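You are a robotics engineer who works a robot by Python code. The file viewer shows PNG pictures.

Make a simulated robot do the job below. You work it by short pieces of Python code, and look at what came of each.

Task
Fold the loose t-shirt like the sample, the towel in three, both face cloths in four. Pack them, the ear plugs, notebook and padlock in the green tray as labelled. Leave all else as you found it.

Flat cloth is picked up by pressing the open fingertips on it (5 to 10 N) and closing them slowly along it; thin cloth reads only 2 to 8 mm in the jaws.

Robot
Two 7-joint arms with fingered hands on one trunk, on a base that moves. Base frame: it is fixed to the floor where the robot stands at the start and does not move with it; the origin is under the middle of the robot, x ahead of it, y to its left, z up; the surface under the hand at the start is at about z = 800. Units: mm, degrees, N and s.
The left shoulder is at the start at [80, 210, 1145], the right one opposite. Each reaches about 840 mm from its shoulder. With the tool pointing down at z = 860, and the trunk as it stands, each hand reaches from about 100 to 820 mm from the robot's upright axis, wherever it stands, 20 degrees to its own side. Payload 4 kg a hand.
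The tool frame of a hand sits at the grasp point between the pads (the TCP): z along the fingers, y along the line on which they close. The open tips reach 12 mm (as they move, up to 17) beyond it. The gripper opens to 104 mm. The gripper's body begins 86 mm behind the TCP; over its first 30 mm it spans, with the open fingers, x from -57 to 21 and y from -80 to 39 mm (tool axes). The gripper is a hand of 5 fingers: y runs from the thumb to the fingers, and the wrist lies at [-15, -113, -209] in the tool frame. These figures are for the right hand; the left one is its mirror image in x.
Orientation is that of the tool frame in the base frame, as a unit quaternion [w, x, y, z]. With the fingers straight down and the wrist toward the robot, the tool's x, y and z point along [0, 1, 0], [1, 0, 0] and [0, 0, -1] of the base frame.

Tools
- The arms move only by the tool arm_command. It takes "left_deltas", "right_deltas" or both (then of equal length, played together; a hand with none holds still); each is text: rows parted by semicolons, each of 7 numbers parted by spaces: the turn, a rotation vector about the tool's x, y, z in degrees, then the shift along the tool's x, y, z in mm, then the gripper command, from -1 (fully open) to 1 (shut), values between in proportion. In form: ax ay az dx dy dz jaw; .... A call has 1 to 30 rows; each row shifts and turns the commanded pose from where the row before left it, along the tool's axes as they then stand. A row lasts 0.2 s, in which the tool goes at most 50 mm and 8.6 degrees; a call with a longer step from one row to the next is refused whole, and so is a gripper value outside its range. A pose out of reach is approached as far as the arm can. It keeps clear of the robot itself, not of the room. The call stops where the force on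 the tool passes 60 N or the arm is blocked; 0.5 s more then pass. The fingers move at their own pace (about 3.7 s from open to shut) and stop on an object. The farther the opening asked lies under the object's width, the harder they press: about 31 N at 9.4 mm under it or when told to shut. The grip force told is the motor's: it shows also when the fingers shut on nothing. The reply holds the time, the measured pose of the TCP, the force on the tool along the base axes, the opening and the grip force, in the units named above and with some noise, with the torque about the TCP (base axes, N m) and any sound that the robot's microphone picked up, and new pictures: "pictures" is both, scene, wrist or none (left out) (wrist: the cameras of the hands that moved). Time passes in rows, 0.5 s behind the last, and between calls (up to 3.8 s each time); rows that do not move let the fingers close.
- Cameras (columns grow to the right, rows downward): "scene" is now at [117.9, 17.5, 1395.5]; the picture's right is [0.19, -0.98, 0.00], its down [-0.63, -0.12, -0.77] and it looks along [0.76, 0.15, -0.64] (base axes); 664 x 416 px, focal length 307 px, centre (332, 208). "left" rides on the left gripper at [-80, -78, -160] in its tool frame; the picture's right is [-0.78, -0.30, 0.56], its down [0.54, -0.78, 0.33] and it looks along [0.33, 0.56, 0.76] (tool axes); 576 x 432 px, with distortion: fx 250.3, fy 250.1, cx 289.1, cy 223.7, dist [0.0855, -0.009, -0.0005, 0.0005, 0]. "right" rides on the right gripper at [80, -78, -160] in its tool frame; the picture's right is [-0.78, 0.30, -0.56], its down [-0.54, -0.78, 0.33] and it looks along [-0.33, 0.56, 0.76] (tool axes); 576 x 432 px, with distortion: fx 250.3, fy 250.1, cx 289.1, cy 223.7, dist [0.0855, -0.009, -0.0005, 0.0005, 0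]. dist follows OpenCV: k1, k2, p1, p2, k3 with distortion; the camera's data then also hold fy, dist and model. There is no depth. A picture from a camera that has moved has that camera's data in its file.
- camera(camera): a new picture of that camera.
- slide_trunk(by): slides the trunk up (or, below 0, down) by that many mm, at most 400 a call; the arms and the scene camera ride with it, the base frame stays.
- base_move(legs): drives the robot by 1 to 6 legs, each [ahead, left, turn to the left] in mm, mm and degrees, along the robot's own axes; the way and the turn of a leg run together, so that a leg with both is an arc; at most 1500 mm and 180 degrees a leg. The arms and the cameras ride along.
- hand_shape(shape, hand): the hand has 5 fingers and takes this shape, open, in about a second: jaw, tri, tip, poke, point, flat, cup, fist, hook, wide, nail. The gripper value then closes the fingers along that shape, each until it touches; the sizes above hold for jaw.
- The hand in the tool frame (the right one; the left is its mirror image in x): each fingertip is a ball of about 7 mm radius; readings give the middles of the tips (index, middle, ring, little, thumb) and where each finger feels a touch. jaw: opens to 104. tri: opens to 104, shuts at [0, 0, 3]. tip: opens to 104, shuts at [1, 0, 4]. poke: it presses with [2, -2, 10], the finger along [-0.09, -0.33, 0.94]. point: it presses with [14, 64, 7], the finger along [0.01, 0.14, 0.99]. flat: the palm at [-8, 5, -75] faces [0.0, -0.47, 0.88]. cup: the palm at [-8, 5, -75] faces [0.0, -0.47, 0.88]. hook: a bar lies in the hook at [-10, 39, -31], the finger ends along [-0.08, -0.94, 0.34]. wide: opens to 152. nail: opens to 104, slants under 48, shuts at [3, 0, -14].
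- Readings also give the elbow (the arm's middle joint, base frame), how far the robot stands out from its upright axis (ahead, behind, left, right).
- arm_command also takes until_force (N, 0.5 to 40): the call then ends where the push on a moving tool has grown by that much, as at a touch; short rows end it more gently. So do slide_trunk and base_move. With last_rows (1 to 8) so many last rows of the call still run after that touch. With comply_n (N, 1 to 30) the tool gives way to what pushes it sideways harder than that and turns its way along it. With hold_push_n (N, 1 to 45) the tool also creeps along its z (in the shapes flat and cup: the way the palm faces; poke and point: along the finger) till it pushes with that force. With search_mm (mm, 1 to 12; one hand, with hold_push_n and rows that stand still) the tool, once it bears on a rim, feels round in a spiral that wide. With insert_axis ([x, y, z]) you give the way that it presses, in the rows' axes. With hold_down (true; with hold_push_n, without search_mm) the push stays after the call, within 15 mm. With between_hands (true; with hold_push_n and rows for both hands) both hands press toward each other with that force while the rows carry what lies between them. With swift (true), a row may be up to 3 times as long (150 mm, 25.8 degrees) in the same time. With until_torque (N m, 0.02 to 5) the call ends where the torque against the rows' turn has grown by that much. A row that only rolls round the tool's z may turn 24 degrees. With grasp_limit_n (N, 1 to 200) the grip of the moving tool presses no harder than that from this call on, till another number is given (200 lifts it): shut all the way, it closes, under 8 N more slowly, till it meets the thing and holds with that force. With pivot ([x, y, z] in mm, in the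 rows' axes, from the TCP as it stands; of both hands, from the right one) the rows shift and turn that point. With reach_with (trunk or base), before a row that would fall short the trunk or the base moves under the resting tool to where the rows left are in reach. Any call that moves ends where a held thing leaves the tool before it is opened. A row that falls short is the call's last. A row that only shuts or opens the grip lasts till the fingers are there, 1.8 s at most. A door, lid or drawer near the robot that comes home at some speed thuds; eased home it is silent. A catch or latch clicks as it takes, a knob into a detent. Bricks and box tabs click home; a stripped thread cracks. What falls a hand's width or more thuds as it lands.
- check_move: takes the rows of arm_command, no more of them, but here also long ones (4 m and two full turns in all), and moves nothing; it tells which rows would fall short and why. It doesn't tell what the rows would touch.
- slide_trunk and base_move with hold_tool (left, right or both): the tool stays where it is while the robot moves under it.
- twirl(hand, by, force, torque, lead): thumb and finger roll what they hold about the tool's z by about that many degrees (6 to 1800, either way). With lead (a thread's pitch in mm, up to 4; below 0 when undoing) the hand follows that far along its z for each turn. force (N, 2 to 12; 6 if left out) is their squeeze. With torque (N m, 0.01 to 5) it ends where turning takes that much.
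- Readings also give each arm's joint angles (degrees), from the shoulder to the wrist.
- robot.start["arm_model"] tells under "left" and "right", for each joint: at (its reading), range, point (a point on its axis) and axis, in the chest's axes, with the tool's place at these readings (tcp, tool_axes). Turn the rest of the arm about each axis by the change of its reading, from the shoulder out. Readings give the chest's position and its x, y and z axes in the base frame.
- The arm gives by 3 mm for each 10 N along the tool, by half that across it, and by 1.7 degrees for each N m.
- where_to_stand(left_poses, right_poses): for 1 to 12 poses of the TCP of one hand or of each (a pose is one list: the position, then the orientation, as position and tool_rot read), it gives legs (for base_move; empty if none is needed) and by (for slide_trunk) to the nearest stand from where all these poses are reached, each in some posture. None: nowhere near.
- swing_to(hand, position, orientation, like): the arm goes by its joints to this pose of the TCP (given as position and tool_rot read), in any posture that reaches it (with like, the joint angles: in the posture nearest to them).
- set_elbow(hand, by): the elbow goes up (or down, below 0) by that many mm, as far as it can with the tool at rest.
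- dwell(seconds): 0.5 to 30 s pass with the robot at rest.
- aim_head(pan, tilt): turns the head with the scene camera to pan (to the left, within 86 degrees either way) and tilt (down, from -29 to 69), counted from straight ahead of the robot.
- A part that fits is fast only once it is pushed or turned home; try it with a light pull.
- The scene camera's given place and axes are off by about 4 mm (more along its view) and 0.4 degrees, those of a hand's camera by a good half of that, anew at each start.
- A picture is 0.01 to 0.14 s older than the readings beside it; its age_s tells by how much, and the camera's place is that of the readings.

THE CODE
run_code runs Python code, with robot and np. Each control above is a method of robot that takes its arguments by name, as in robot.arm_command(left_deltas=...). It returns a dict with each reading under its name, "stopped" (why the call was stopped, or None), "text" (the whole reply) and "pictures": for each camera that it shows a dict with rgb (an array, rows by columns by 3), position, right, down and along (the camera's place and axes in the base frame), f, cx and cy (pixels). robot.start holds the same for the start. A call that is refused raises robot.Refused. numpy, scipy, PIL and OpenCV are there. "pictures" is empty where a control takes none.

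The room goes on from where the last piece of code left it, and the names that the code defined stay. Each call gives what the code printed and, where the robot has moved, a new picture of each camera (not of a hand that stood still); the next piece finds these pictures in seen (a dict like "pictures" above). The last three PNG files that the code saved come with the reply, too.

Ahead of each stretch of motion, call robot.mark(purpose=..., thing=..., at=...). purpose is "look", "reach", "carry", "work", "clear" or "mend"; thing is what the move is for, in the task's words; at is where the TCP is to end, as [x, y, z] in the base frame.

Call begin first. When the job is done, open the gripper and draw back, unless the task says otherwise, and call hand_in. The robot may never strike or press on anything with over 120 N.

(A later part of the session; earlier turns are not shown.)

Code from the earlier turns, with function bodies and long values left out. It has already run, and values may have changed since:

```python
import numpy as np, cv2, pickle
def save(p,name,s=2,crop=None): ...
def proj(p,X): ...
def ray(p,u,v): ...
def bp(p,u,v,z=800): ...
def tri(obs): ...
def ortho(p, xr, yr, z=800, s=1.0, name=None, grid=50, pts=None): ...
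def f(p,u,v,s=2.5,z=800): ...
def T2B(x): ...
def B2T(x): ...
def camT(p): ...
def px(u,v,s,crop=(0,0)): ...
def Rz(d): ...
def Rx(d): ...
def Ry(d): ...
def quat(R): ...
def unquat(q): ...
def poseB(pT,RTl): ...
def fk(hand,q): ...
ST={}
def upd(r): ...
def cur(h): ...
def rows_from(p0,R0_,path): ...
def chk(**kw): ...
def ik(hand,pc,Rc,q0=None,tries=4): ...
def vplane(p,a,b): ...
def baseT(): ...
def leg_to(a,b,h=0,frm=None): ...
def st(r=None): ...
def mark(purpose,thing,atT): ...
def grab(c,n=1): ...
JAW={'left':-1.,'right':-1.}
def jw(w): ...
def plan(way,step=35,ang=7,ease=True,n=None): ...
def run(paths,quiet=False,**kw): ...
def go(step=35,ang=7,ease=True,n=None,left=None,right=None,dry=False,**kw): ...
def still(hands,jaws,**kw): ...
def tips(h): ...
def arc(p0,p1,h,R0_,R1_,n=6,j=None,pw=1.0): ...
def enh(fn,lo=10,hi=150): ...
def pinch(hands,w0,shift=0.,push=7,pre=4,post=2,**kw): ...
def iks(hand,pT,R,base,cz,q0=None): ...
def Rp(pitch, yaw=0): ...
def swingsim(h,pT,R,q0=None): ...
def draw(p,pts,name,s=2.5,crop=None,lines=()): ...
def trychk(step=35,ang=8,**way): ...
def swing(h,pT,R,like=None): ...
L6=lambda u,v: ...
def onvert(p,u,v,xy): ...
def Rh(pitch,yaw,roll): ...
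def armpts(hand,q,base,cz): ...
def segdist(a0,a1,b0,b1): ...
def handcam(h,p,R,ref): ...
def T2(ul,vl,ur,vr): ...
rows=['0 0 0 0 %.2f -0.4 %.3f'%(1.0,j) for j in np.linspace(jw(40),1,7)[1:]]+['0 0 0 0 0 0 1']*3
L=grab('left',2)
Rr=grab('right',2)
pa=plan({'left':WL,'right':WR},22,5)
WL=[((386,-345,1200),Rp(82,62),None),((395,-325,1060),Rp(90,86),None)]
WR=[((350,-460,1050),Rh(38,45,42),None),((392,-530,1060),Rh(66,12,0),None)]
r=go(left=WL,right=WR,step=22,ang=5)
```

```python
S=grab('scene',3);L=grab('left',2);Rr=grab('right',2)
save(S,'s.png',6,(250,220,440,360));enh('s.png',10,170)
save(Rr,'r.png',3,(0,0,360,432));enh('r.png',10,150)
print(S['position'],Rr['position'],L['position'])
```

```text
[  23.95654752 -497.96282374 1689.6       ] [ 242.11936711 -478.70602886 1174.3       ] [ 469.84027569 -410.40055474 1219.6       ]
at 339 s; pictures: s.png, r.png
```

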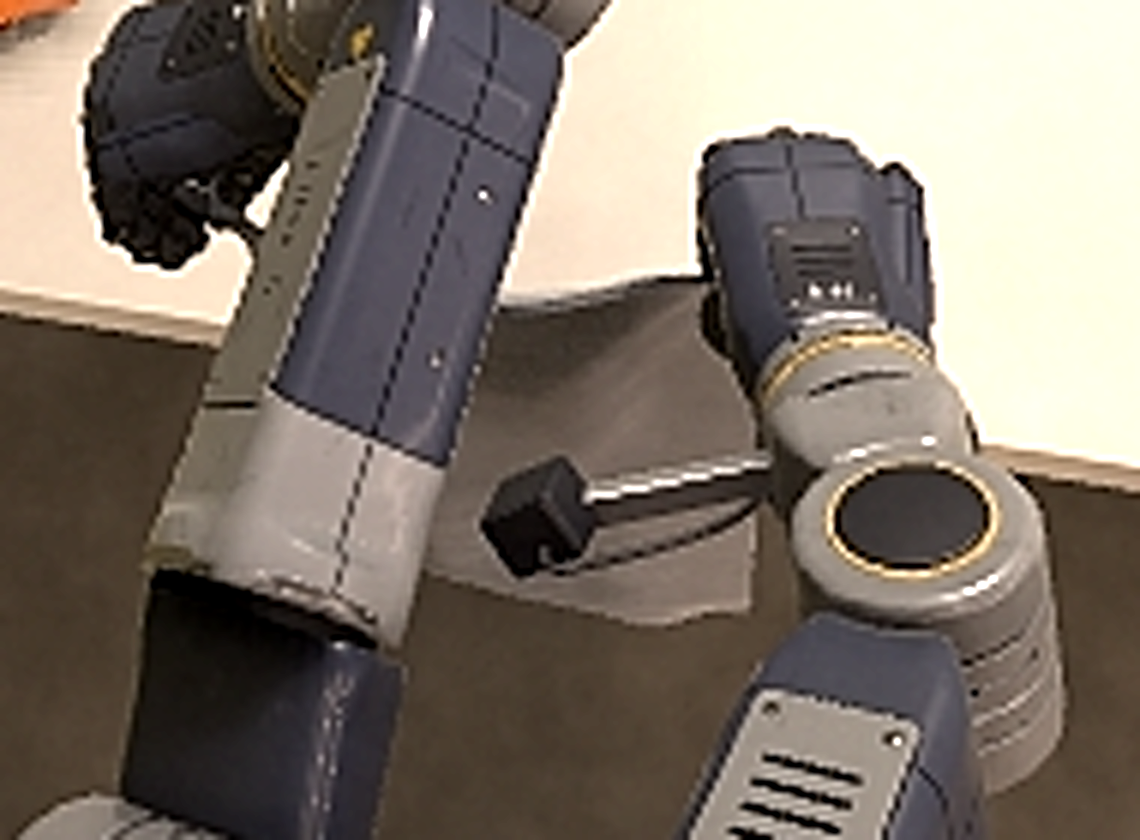

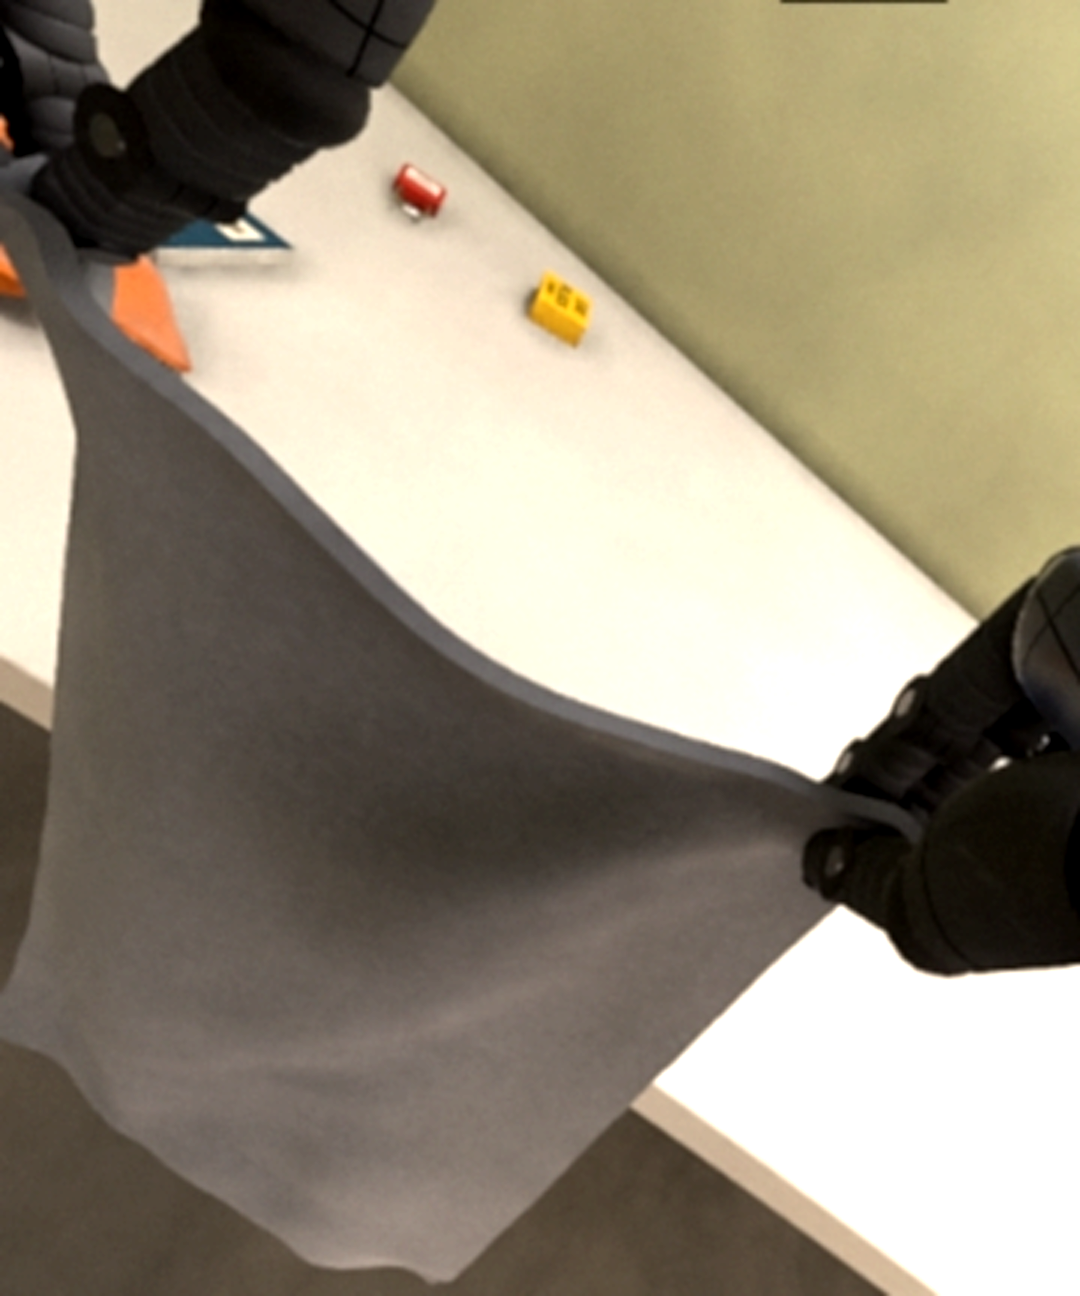

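```python
X,res=tri([(S,*px(750,608,6,(250,220))),(Rr,*px(442,1282,3))]);print(X,res)
print(tri([(S,*px(660,625,6,(250,220))),(Rr,*px(320,1268,3))]))
# top edge lowest point
print(tri([(S,*px(530,305,6,(250,220))),(Rr,*px(500,685,3))]))
d=ray(Rr,*px(-5,1020,3));print(Rr['position']+d*(X[2]-Rr['position'][2])/d[2])
for by in (-120,):
    print(iks('right',cur('right')[0],cur('right')[1],baseT(),1453,[30,-10,-30,100,60,-40,-40]))
```

```text
[ 406.9 -577.7  666. ] [1.4 1.4]
(array([ 399. , -529. ,  638.1]), array([2.6, 2.6]))
(array([ 366.4, -451.4, 1048.2]), array([4.2, 4.2]))
[ 407.48803241 -345.4501571   666.        ]
r q[24, -5, -53, 99, -28, -38, 27] e0 elb[-52, -722, 1156]
at 339 s; pictures: none, as the robot has not moved
```

```python
mark('work','towel',(430,-533,885))
r=robot.set_elbow(hand='right',by=-140);st(r)
r=robot.slide_trunk(by=-100);st(r)
r=go(left=[((425,-321,880),Rp(90,84),None)],right=[((425,-531,880),Rp(72,10),None)],step=25,ang=5)
```

```text
left [ 394.7 -327.6 1060.2] rv [ 0.2  0.1 86. ] F [ 0.9 -0.5 -0.3] w 4.5 gf 20.4 elb [  83. -409. 1187.] q [-45, 30, 38, 79, -57, -102, 85]
right [ 391.9 -530.9 1059.5] rv [  2.6 -23.8  11.6] F [ 1.9  1.2 -0.8] w 0.0 gf 19.8 elb [ -66. -700. 1159.] q [37, -9, -62, 100, -26, -36, 20]
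base [-8.54e+01 -5.13e+02 -3.00e-01] chest z 1453.5 t 341.6
left [ 394.4 -326.6  960.8] rv [ 0.1  0.1 86. ] F [ 1.5  0.1 -0.4] w 4.5 gf 19.8 elb [  82. -411. 1087.] q [-46, 30, 39, 79, -57, -102, 85]
right [ 391.7 -530.7  960.4] rv [  2.6 -23.9  11.8] F [ 1.9  3.8 -1.5] w 0.0 gf 19.8 elb [ -65. -702. 1060.] q [37, -9, -62, 100, -26, -36, 20]
base [-8.54e+01 -5.13e+02 -3.00e-01] chest z 1354.1 t 343.5
left [ 424.4 -322.3  879.7] rv [-0.3  0.2 84.4] F [ 0.5  0.2 -0.1] w 4.5 gf 19.7 elb [  97. -404. 1090.] q [-40, 31, 39, 61, -56, -88, 93]
right [ 424.7 -530.9  880. ] rv [  1.7 -18.1   9.9] F [ 0.4  2.1 -2. ] w 0.0 gf 19.9 elb [  17. -759. 1057.] q [30, 9, -69, 80, -29, -38, 47]
base [-8.54e+01 -5.13e+02 -3.00e-01] chest z 1354.0 t 345.3
at 345 s; pictures: scene, right, left
```

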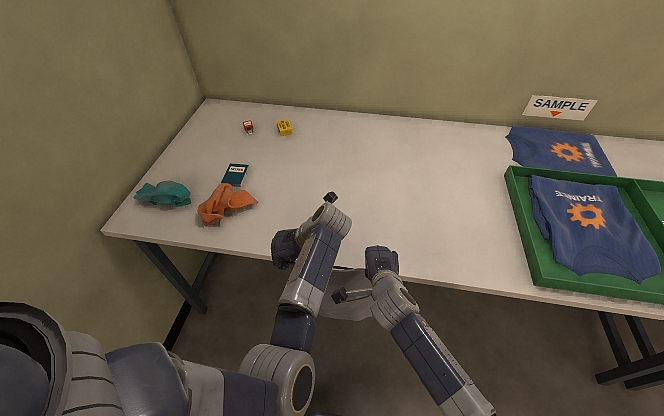

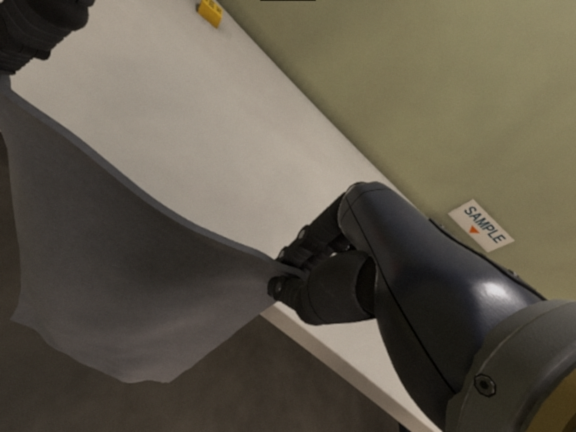

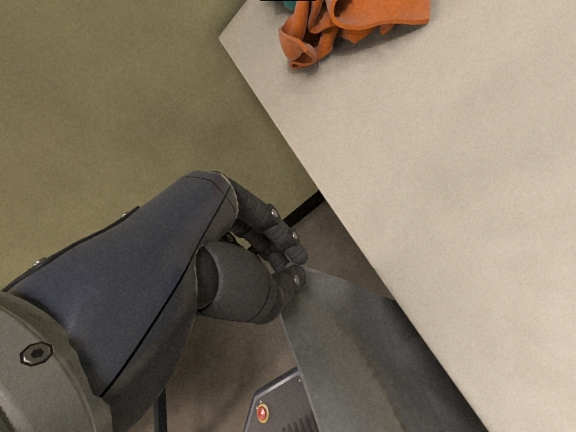

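```python
mark('work','towel',(765,-883,880))
l1=leg_to(-85,-865,0);l2=[340,0,0]
r=robot.base_move(legs=[l1,l2]);st(r)
```

```text
left [ 761.9 -670.   880.1] rv [-0.4  0.1 85. ] F [ 0.9  0.1 -1. ] w 4.5 gf 20.1 elb [ 436. -755. 1090.] q [-40, 31, 39, 61, -56, -88, 93]
right [ 763.9 -879.2  880.5] rv [  1.8 -18.1  10.6] F [ 2.1  1.1 -1.9] w 0.0 gf 20.1 elb [  359. -1110.  1057.] q [30, 9, -69, 81, -29, -38, 47]
base [ 2.520e+02 -8.655e+02 -1.000e-01] chest z 1354.0 t 350.1
at 350 s; pictures: scene, right, left
```

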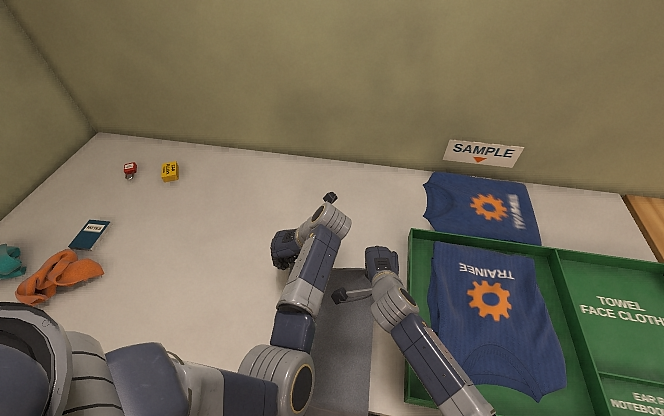

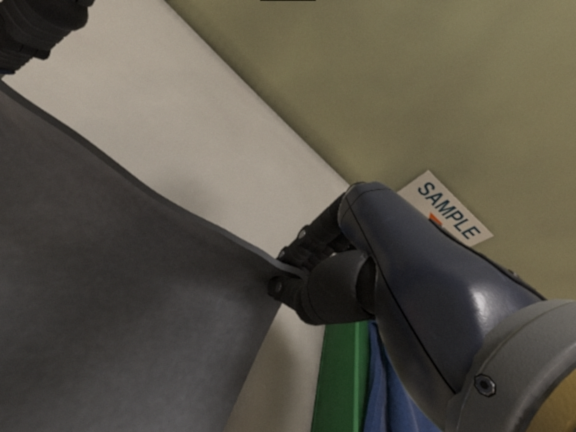

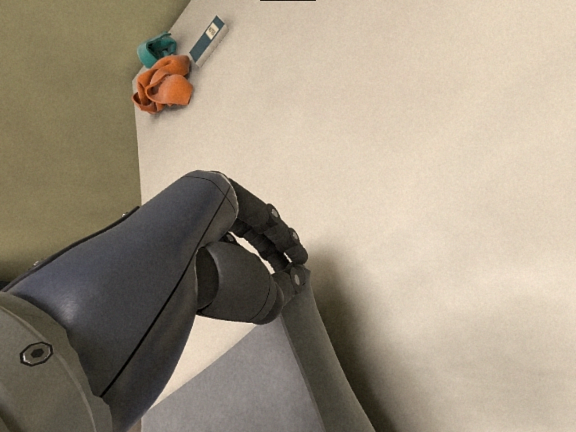

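```python
mark('look','towel',cur('right')[0])
r=robot.aim_head(pan=0,tilt=69);upd(r)
S=grab('scene',4);save(S,'s.png',4,(200,100,460,416));enh('s.png',10,190)
ortho(S,(350,900),(-1050,-550),803,2,'o.png');print(S['position'])
```

```text
[ 344.71926941 -864.45890318 1567.9       ]
at 352 s; pictures: scene, s.png, o.png
```

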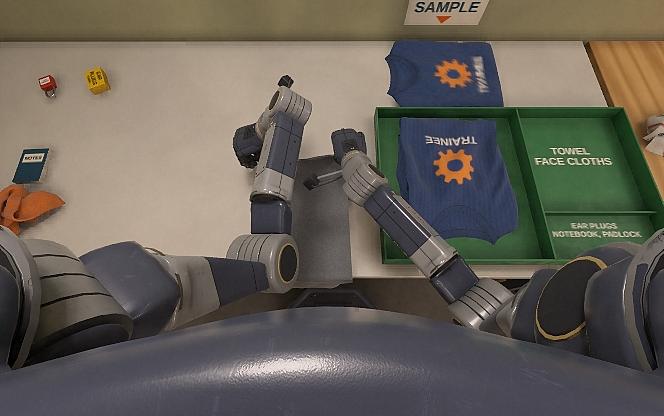

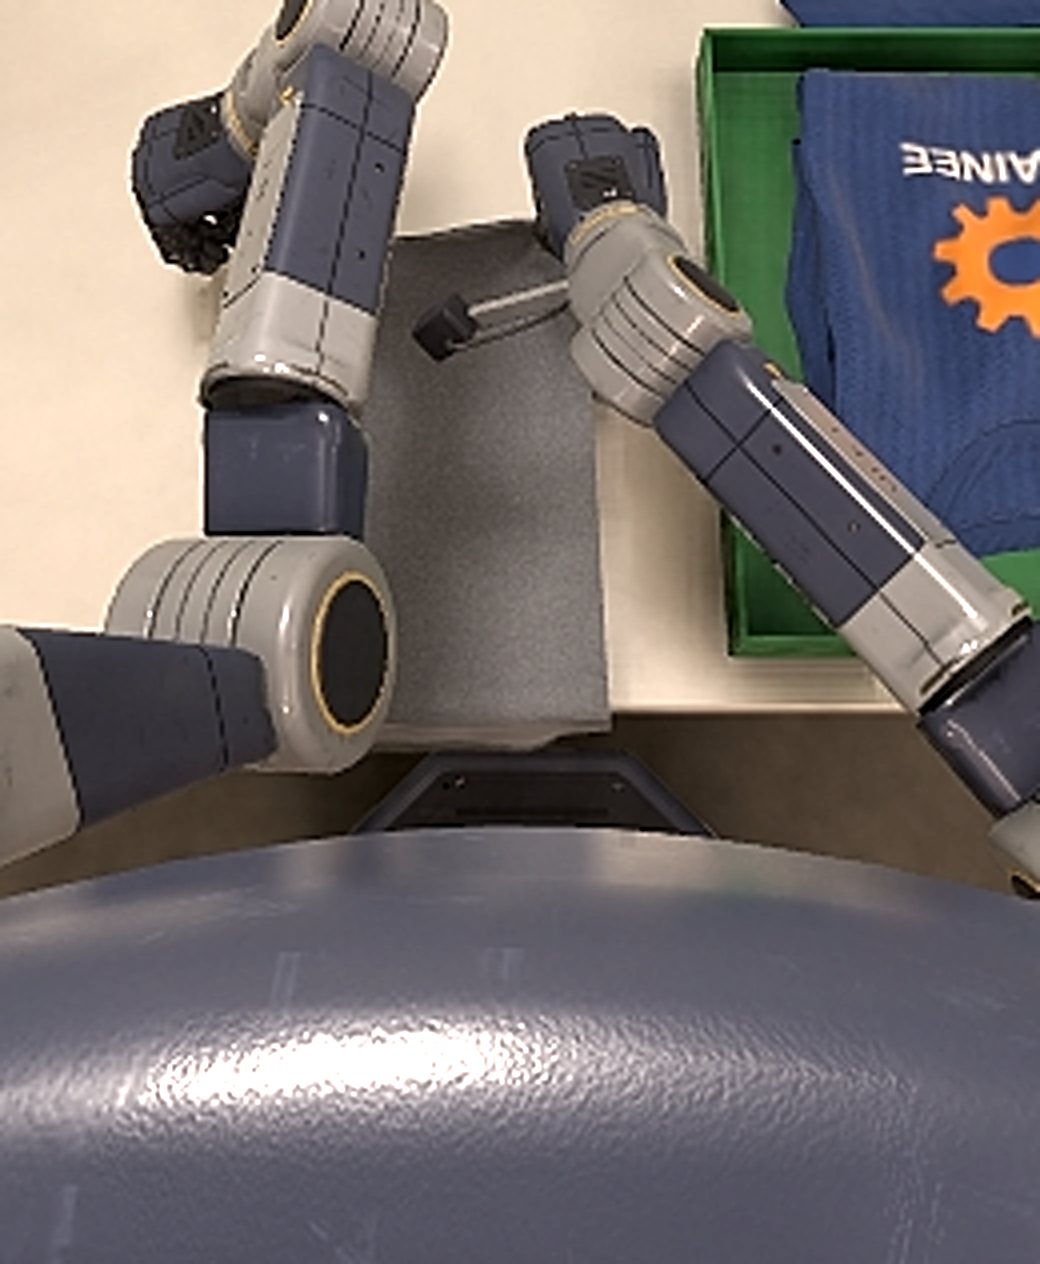

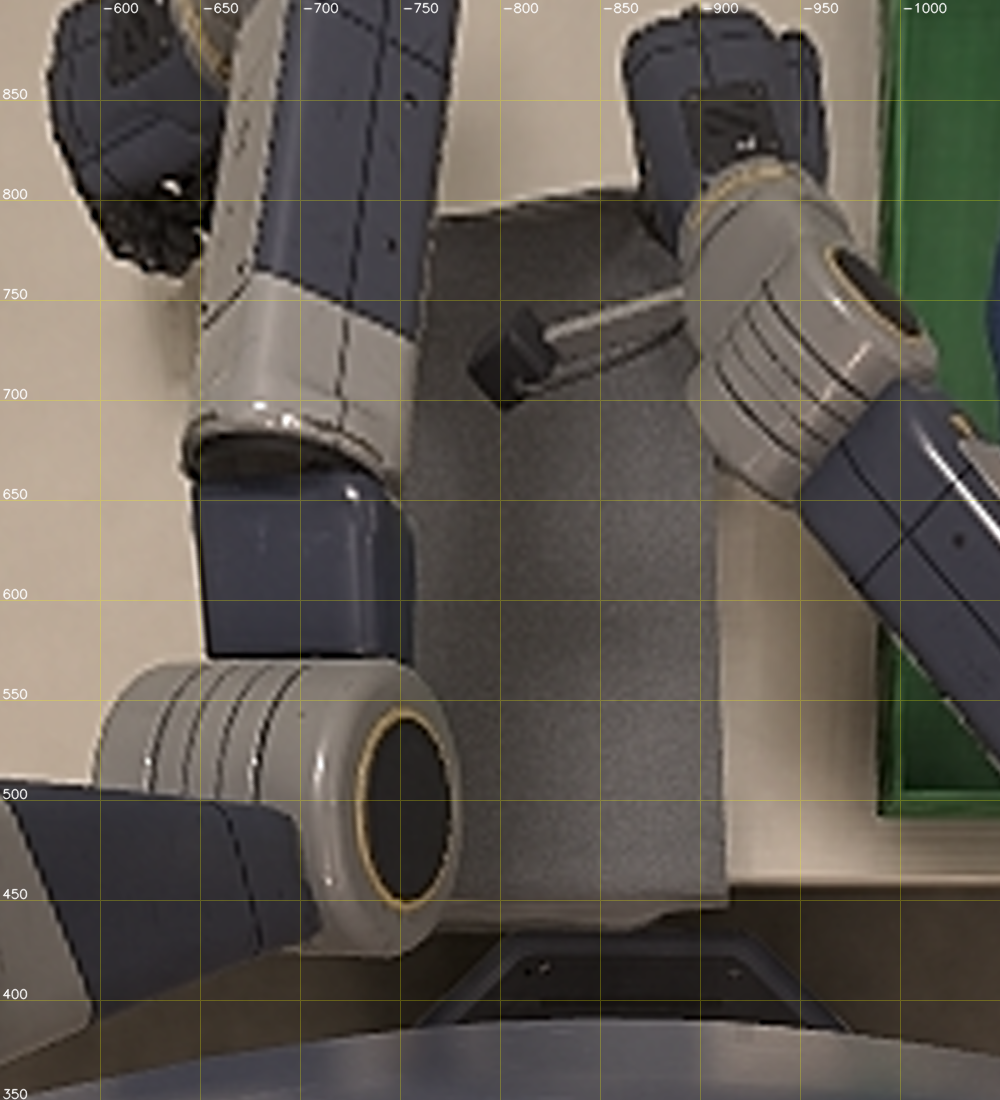

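```python
L=grab('left',3)
ortho(L,(440,900),(-950,-550),804,2,'o.png')
# earlier right-camera picture: bottom corners for several depths
for z in (670,640,610,580,550):
    A=bp(Rr,*px(442,1282,3),z);B=bp(Rr,*px(-8,1020,3),z);print(z,A.round(),B.round(),np.linalg.norm(A-B).round())
```

```text
670 [ 404. -576.  670.] [ 406. -346.  670.] 231.0
640 [ 414. -582.  640.] [ 415. -338.  640.] 244.0
610 [ 424. -588.  610.] [ 425. -330.  610.] 258.0
580 [ 433. -594.  580.] [ 435. -322.  580.] 272.0
550 [ 443. -600.  550.] [ 445. -314.  550.] 285.0
at 353 s; pictures: o.png
```

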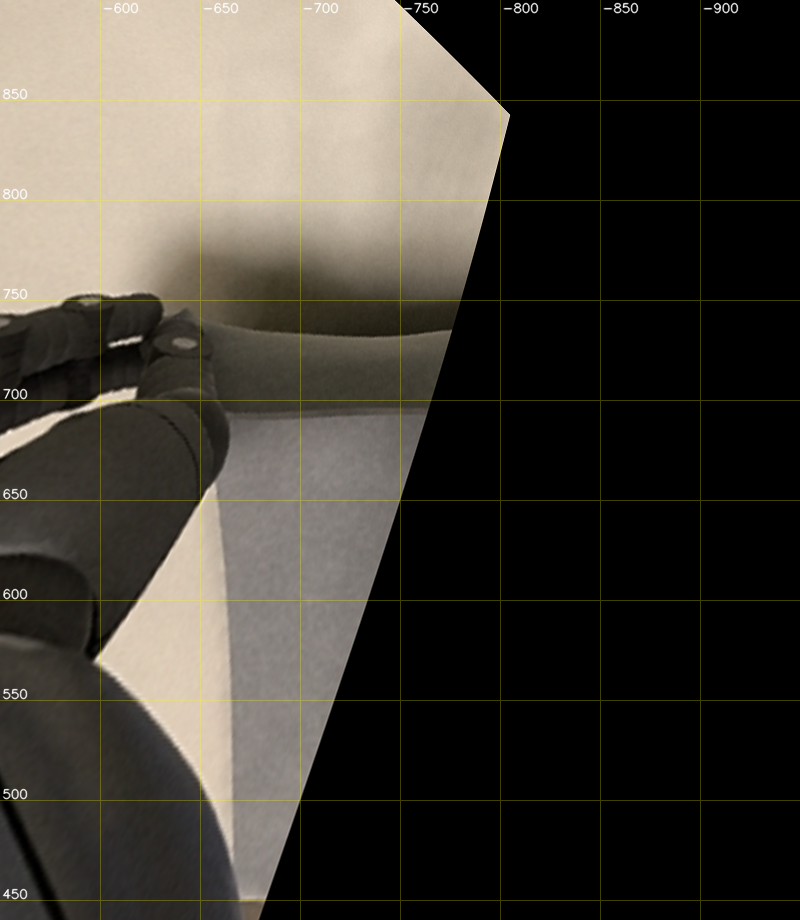

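```python
mark('work','towel',(815,-885,872))
r=go(left=[((815,-675,872),Rp(88,82),None)],right=[((816,-885,872),Rp(72,10),None)],step=18,ang=5)
S=grab('scene',4);ortho(S,(350,900),(-1050,-550),803,2,'o.png')
```

```text
left [ 814.3 -675.3  872.5] rv [ 1.  -1.8 81.9] F [ 0.1  0.1 -0.8] w 4.5 gf 19.5 elb [ 482. -759. 1114.] q [-32, 40, 35, 45, -62, -82, 96]
right [ 815.6 -884.9  872.9] rv [  1.7 -18.   10.1] F [ 1.8  2.1 -0.2] w 0.0 gf 19.8 elb [  420. -1126.  1071.] q [21, 21, -65, 70, -24, -37, 54]
base [ 2.521e+02 -8.655e+02 -1.000e-01] chest z 1354.0 t 354.4
at 355 s; pictures: scene, right, left, o.png
```

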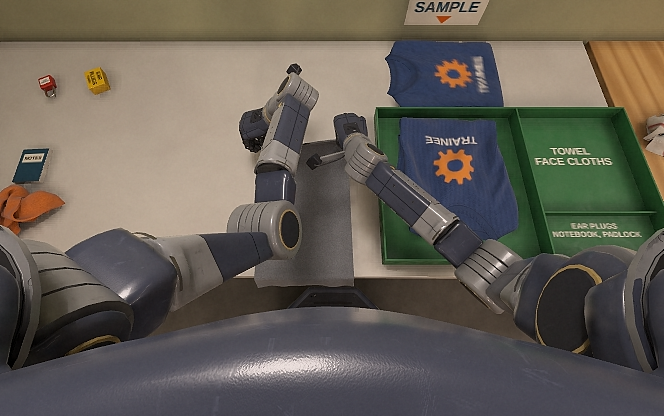

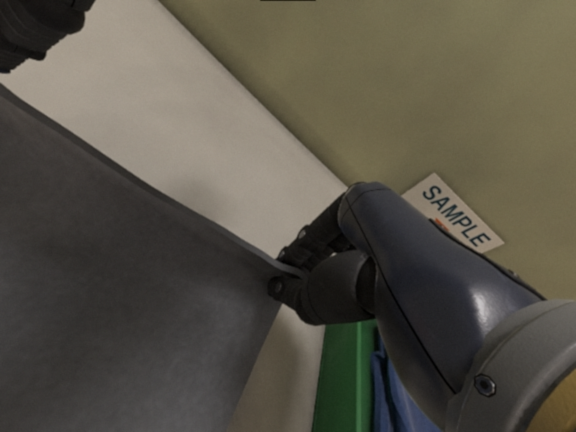

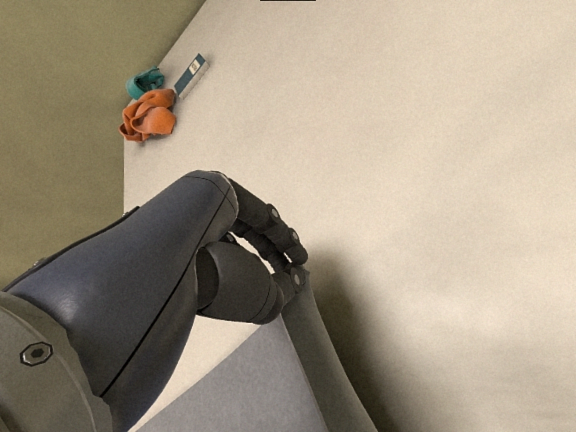

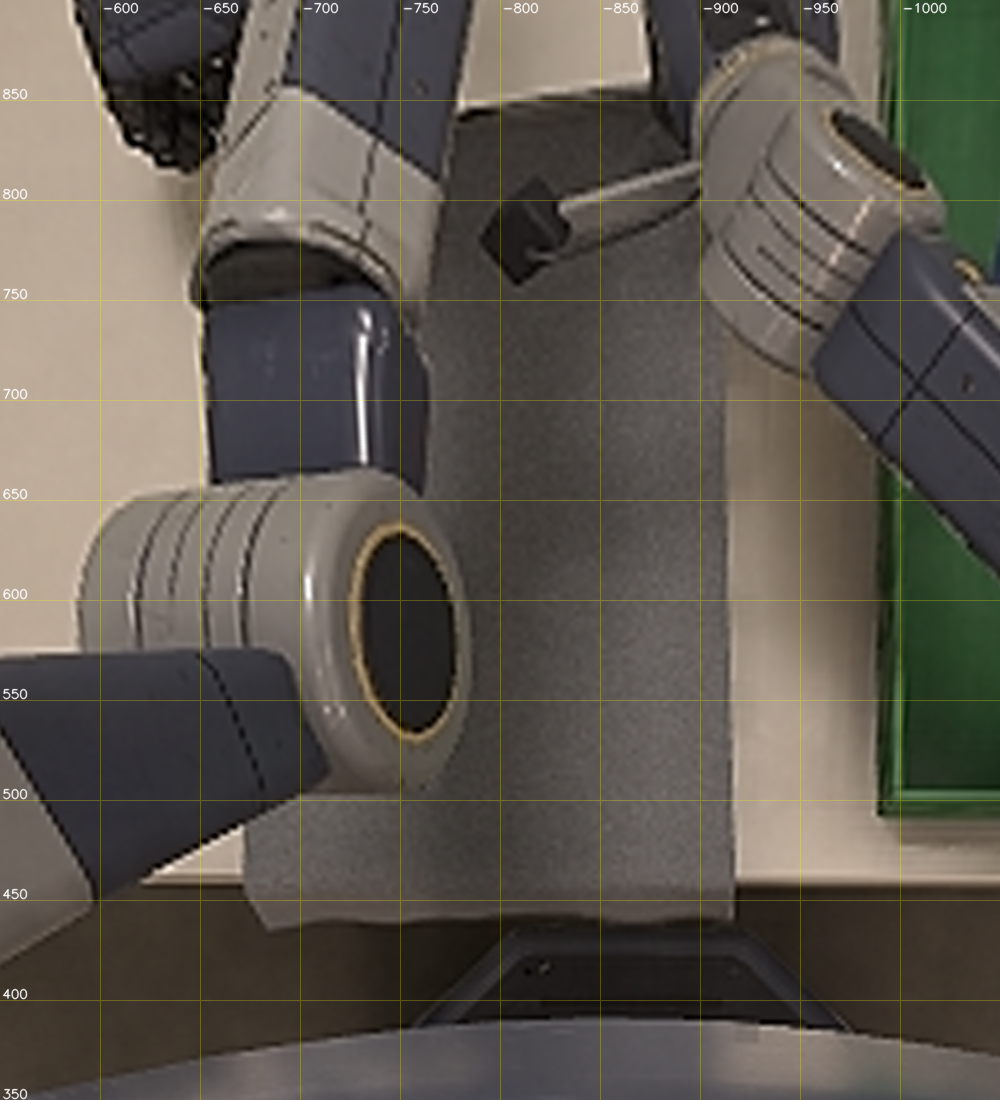

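```python
path=[(842,872),(803,895),(760,910),(715,912),(672,895),(640,862)]
WL=[((a,-676,z),Rp(88,yw),None) for (a,z),yw in zip(path,[80,82,85,88,91,94])]
WR=[((a,-886,z),Rp(pt,10),None) for (a,z),pt in zip(path,[72,72,70,68,66,64])]
trychk(20,5,left=WL+[((618,-676,828),Rp(88,95),None)],right=WR+[((618,-886,828),Rp(62,10),None)])
mark('work','towel',(640,-886,862))
r=go(left=WL[:1],right=WR[:1],step=15,quiet=True)
r=go(left=WL[1:],right=WR[1:],step=20,ang=5)
S=grab('scene',4);ortho(S,(350,900),(-1050,-550),803,2,'o.png')
```

```text
16 ['every row is in reach']
left [ 639.8 -674.2  861.5] rv [ 1.5 -1.6 93.7] F [ 1.3 -0.7  0.9] w 4.6 gf 19.9 elb [ 346. -700. 1057.] q [-60, 11, 41, 80, -44, -102, 109]
right [ 639.7 -886.6  861.8] rv [  2.3 -25.6   9.9] F [ 2.3  0.6 -1.1] w 0.0 gf 20.2 elb [  190. -1057.  1091.] q [11, -26, -35, 90, -79, -16, 70]
base [ 2.521e+02 -8.655e+02 -1.000e-01] chest z 1354.0 t 361.0
at 361 s; pictures: scene, right, left, o.png
```

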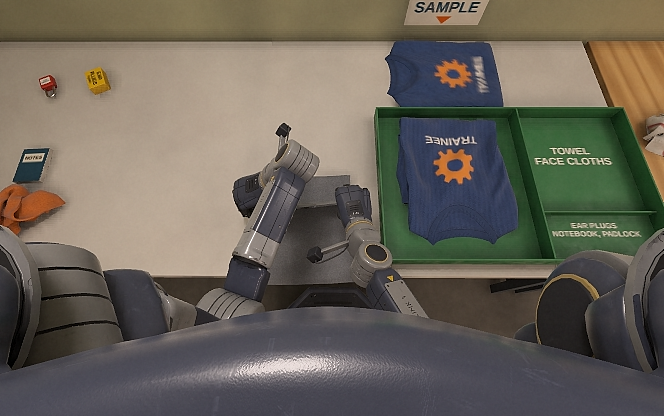

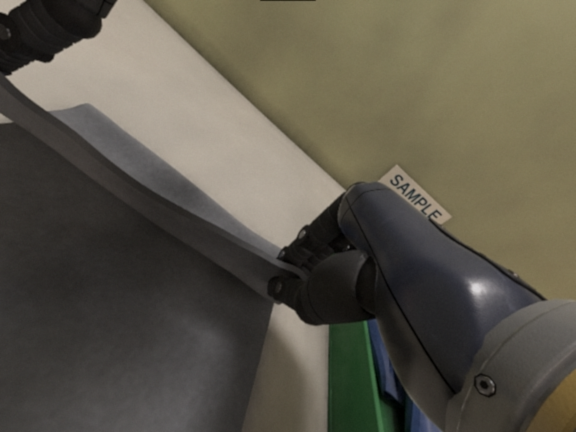

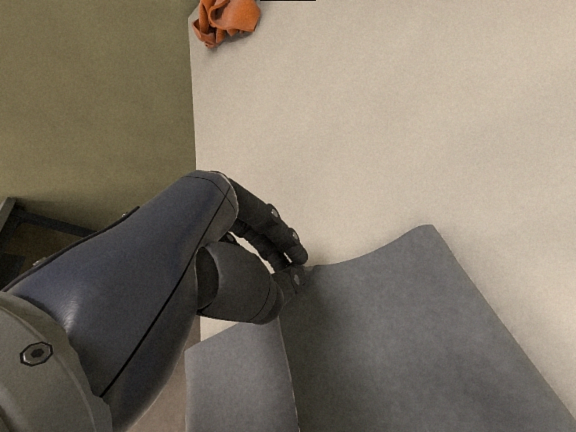

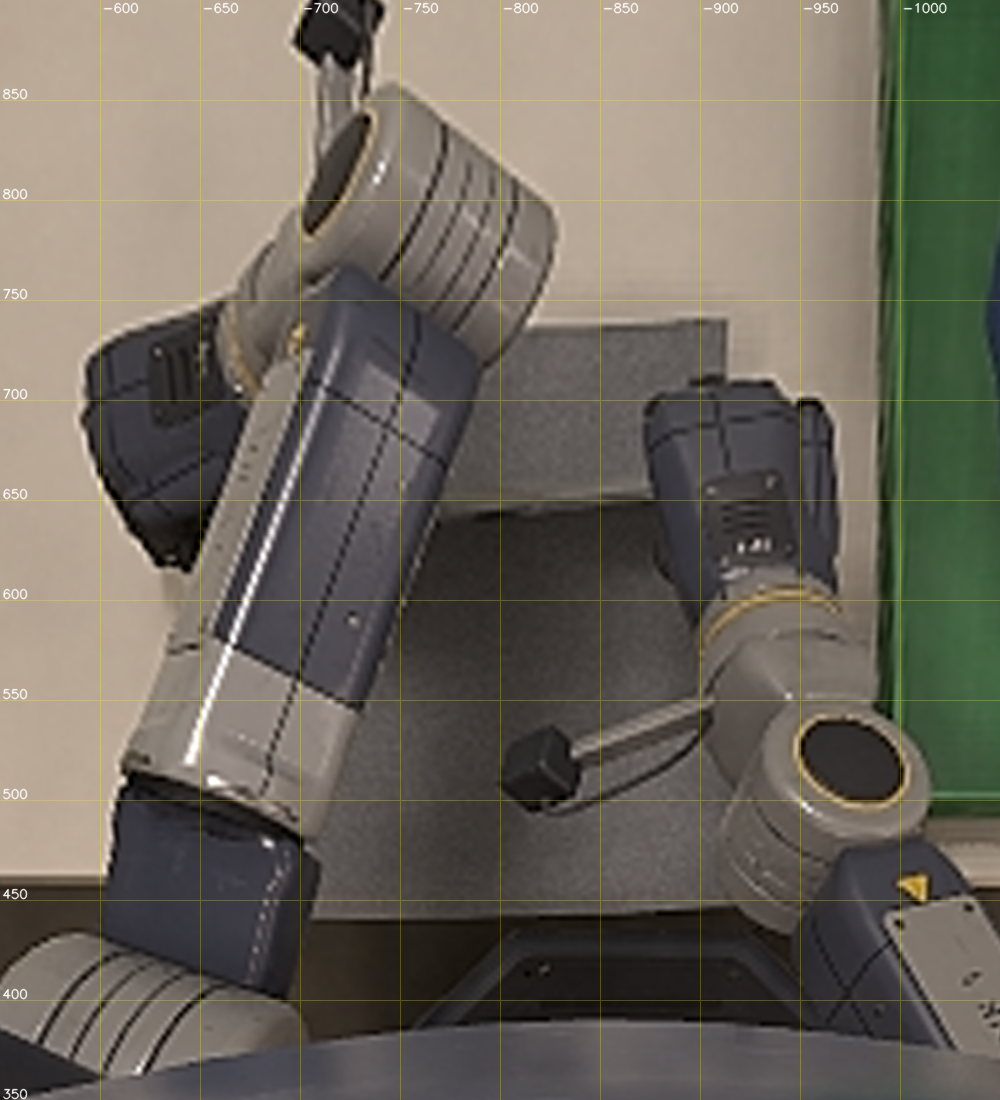

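```python
L=grab('left',3)
ortho(L,(400,800),(-950,-550),810,2.5,'o.png')
print(tips('left'),tips('right'))
```

```text
[[ 645.3 -663.6  858.5]
 [ 628.2 -664.9  858.3]
 [ 611.6 -670.8  860.5]
 [ 597.5 -671.1  873.3]
 [ 638.4 -677.5  860.3]] [[ 644.4 -880.4  859.8]
 [ 645.1 -897.3  859. ]
 [ 644.  -912.7  861.7]
 [ 642.3 -929.9  872.9]
 [ 633.4 -887.8  854.7]]
at 361 s; pictures: o.png
```

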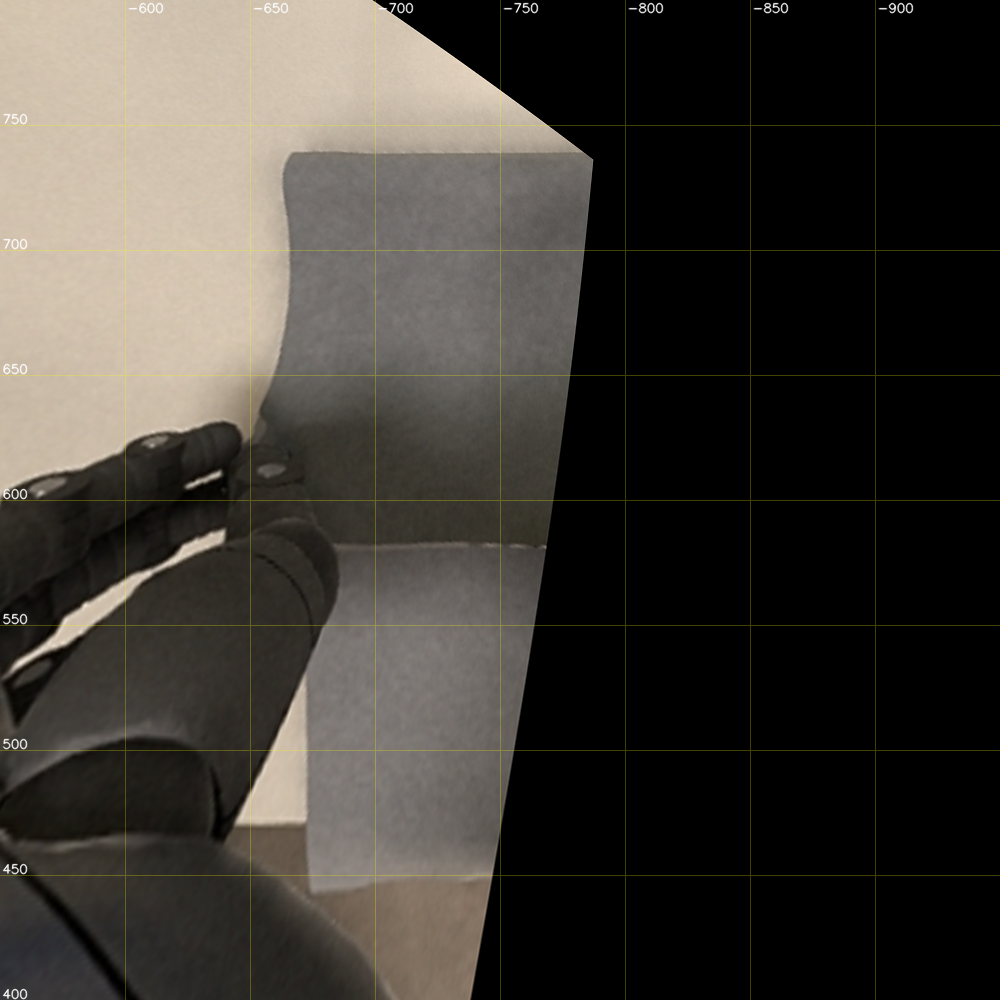

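```python
mark('work','towel',(617,-888,829))
r=go(left=[((622,-678,840),Rp(88,95),None),((612,-679,823),Rp(88,96),None)],right=[((625,-887,843),Rp(60,10),None),((617,-888,829),Rp(57,10),None)],step=14,ang=5,quiet=True)
mark('clear','towel',(560,-893,885))
r=still(['left','right'],[jw(10),jw(20),jw(26),jw(26)])
r=go(left=[((608,-668,850),Rp(88,92),jw(30)),((585,-650,890),Rp(84,75),jw(40))],right=[((590,-892,848),Rp(57,10),jw(32)),((560,-895,885),Rp(57,10),jw(40))],step=16,ang=6)
S=grab('scene',4);ortho(S,(350,900),(-1050,-550),808,2,'o.png')
```

```text
left [ 612.3 -679.5  823.1] rv [ 1.9 -1.5 95.9] F [1.2 0.2 0.6] w 23.5 gf 0.0 elb [ 334. -682. 1055.] q [-64, 8, 41, 75, -39, -101, 119]
right [ 616.9 -888.3  828.9] rv [  2.6 -33.2   9.9] F [ 0.7 -0.  -2. ] w 23.9 gf 0.1 elb [  205. -1104.  1085.] q [-9, -23, -26, 78, -120, -29, 121]
base [ 2.521e+02 -8.655e+02 -1.000e-01] chest z 1354.2 t 364.7
left [ 583.4 -649.1  890.3] rv [ 3.6 -5.  75.1] F [ 1.7 -0.2 -0.5] w 38.6 gf 0.1 elb [ 299. -587. 1063.] q [-70, -11, 32, 100, -35, -106, 107]
right [ 559.2 -894.4  885.5] rv [  3.2 -32.7   9.9] F [ 1.2  1.  -4.3] w 39.1 gf 0.1 elb [  141. -1115.  1127.] q [-9, -38, -26, 95, -119, -28, 114]
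base [ 2.521e+02 -8.655e+02 -1.000e-01] chest z 1354.1 t 366.6
at 367 s; pictures: scene, right, left, o.png
```

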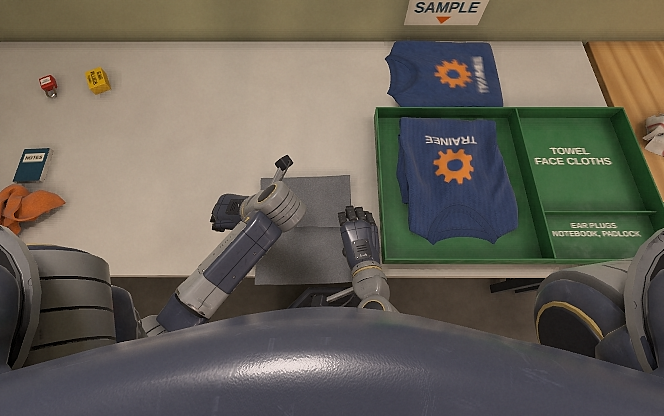

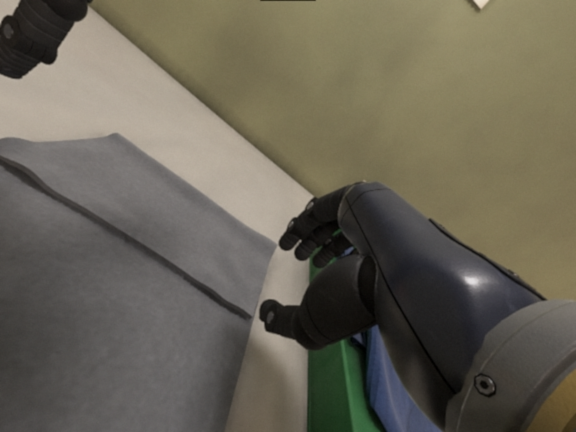

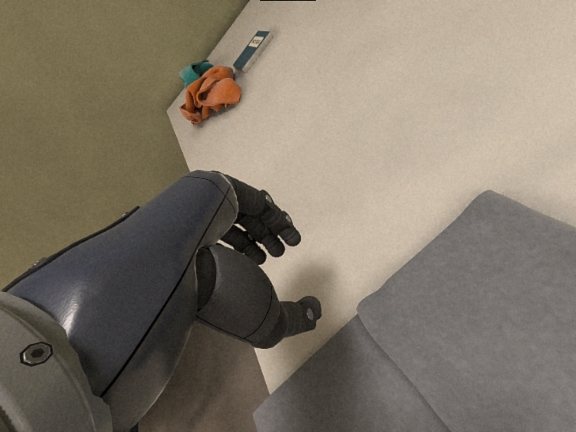

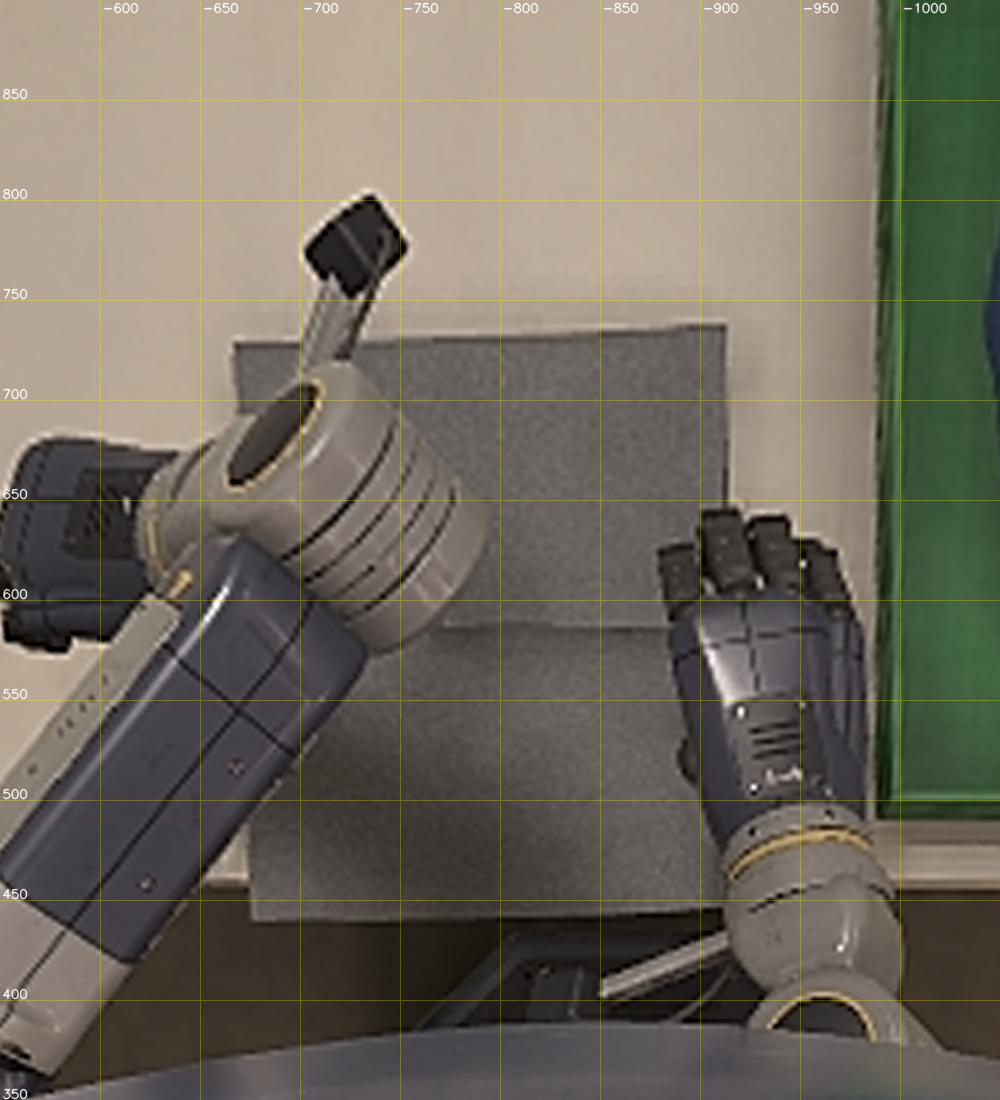

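```python
mark('reach','towel',(400,-892,815))
r=robot.base_move(legs=[leg_to(25,-797,0)]);upd(r)
r=robot.slide_trunk(by=-50);st(r)
WL=[((365,-640,850),Rp(60,30),jw(50)),((395,-702,812),Rp(31,-7),jw(58))]
WR=[((365,-865,830),Rp(44,8),jw(50)),((395,-892,812),Rp(31,7),jw(58))]
trychk(30,7,left=WL,right=WR)
b=baseT();cz=ST['chest position'][2]
for (p,R,_),(p2,R2_,_) in zip(WL,WR):
    print(iks('left',p,R,b,cz,[-30,-10,0,90,-90,-50,110]),iks('right',p2,R2_,b,cz,ST['right_joint angles']))
```

```text
left [ 356.7 -581.3  840.2] rv [ 3.6 -5.  75.5] F [ 1.  -0.9  0.5] w 38.6 gf 0.1 elb [  72. -521. 1012.] q [-70, -11, 32, 100, -35, -106, 107]
right [ 333.3 -826.2  836.2] rv [  3.3 -32.7  10. ] F [ 1.3  1.1 -1.1] w 39.2 gf 0.0 elb [  -85. -1047.  1077.] q [-9, -38, -26, 95, -119, -28, 114]
base [  28.5 -799.5    0. ] chest z 1303.6 t 369.7
15 ['every row is in reach']
l q[-13, -28, -25, 98, -84, -65, 100] e0 elb[-45, -545, 1048] r q[-60, -28, -4, 83, -106, -59, 126] e0 elb[29, -1146, 1047]
l q[-69, -22, 6, 63, -119, -72, 145] e0 elb[57, -470, 1033] r q[-68, -21, 5, 63, -119, -72, 145] e0 elb[58, -1127, 1031]
at 370 s; pictures: scene, right, left
```

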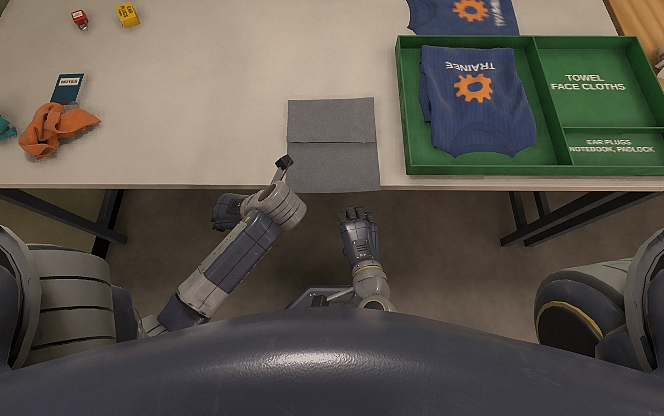

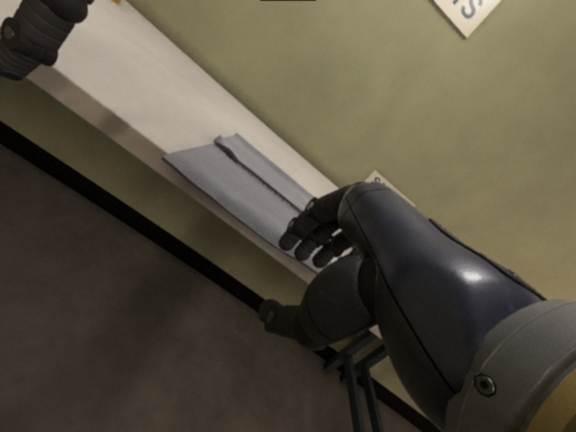

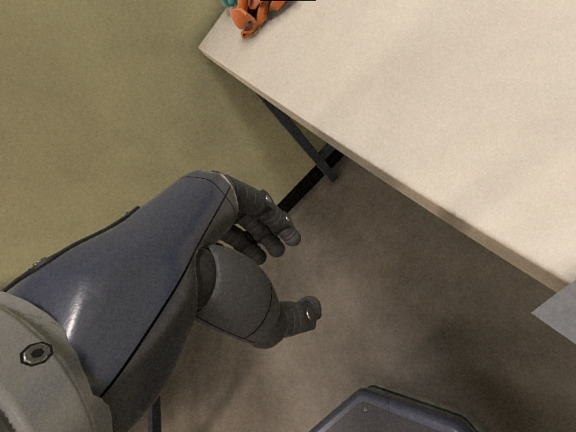

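```python
S=grab('scene',4);L=grab('left',3);Rr=grab('right',3)
ortho(S,(400,780),(-980,-620),806,2.5,'o.png')
print(tri([(L,531,314),(Rr,164,157)]))
save(Rr,'r.png',6,(140,110,340,280));enh('r.png',10,170)
mark('reach','towel',(395,-892,812))
r=go(left=WL,right=WR,step=30,ang=7)
```

```text
(array([ 441.2, -674.3,  800.3]), array([2.5, 2.5]))
left [ 395.3 -702.   811.6] rv [ -3.5 -59.   -6.6] F [ 4.  -0.8 -0.4] w 57.5 gf 0.0 elb [ 105. -453. 1035.] q [-91, -23, 12, 63, -105, -80, 142]
right [ 395.5 -891.9  811.5] rv [  3.7 -58.7   6.4] F [ 3.2  2.3 -2.5] w 57.0 gf 0.0 elb [   11. -1091.  1033.] q [-40, -22, -5, 64, -138, -64, 152]
base [  28.5 -799.5    0. ] chest z 1304.1 t 373.2
at 373 s; pictures: scene, right, left, o.png, r.png
```

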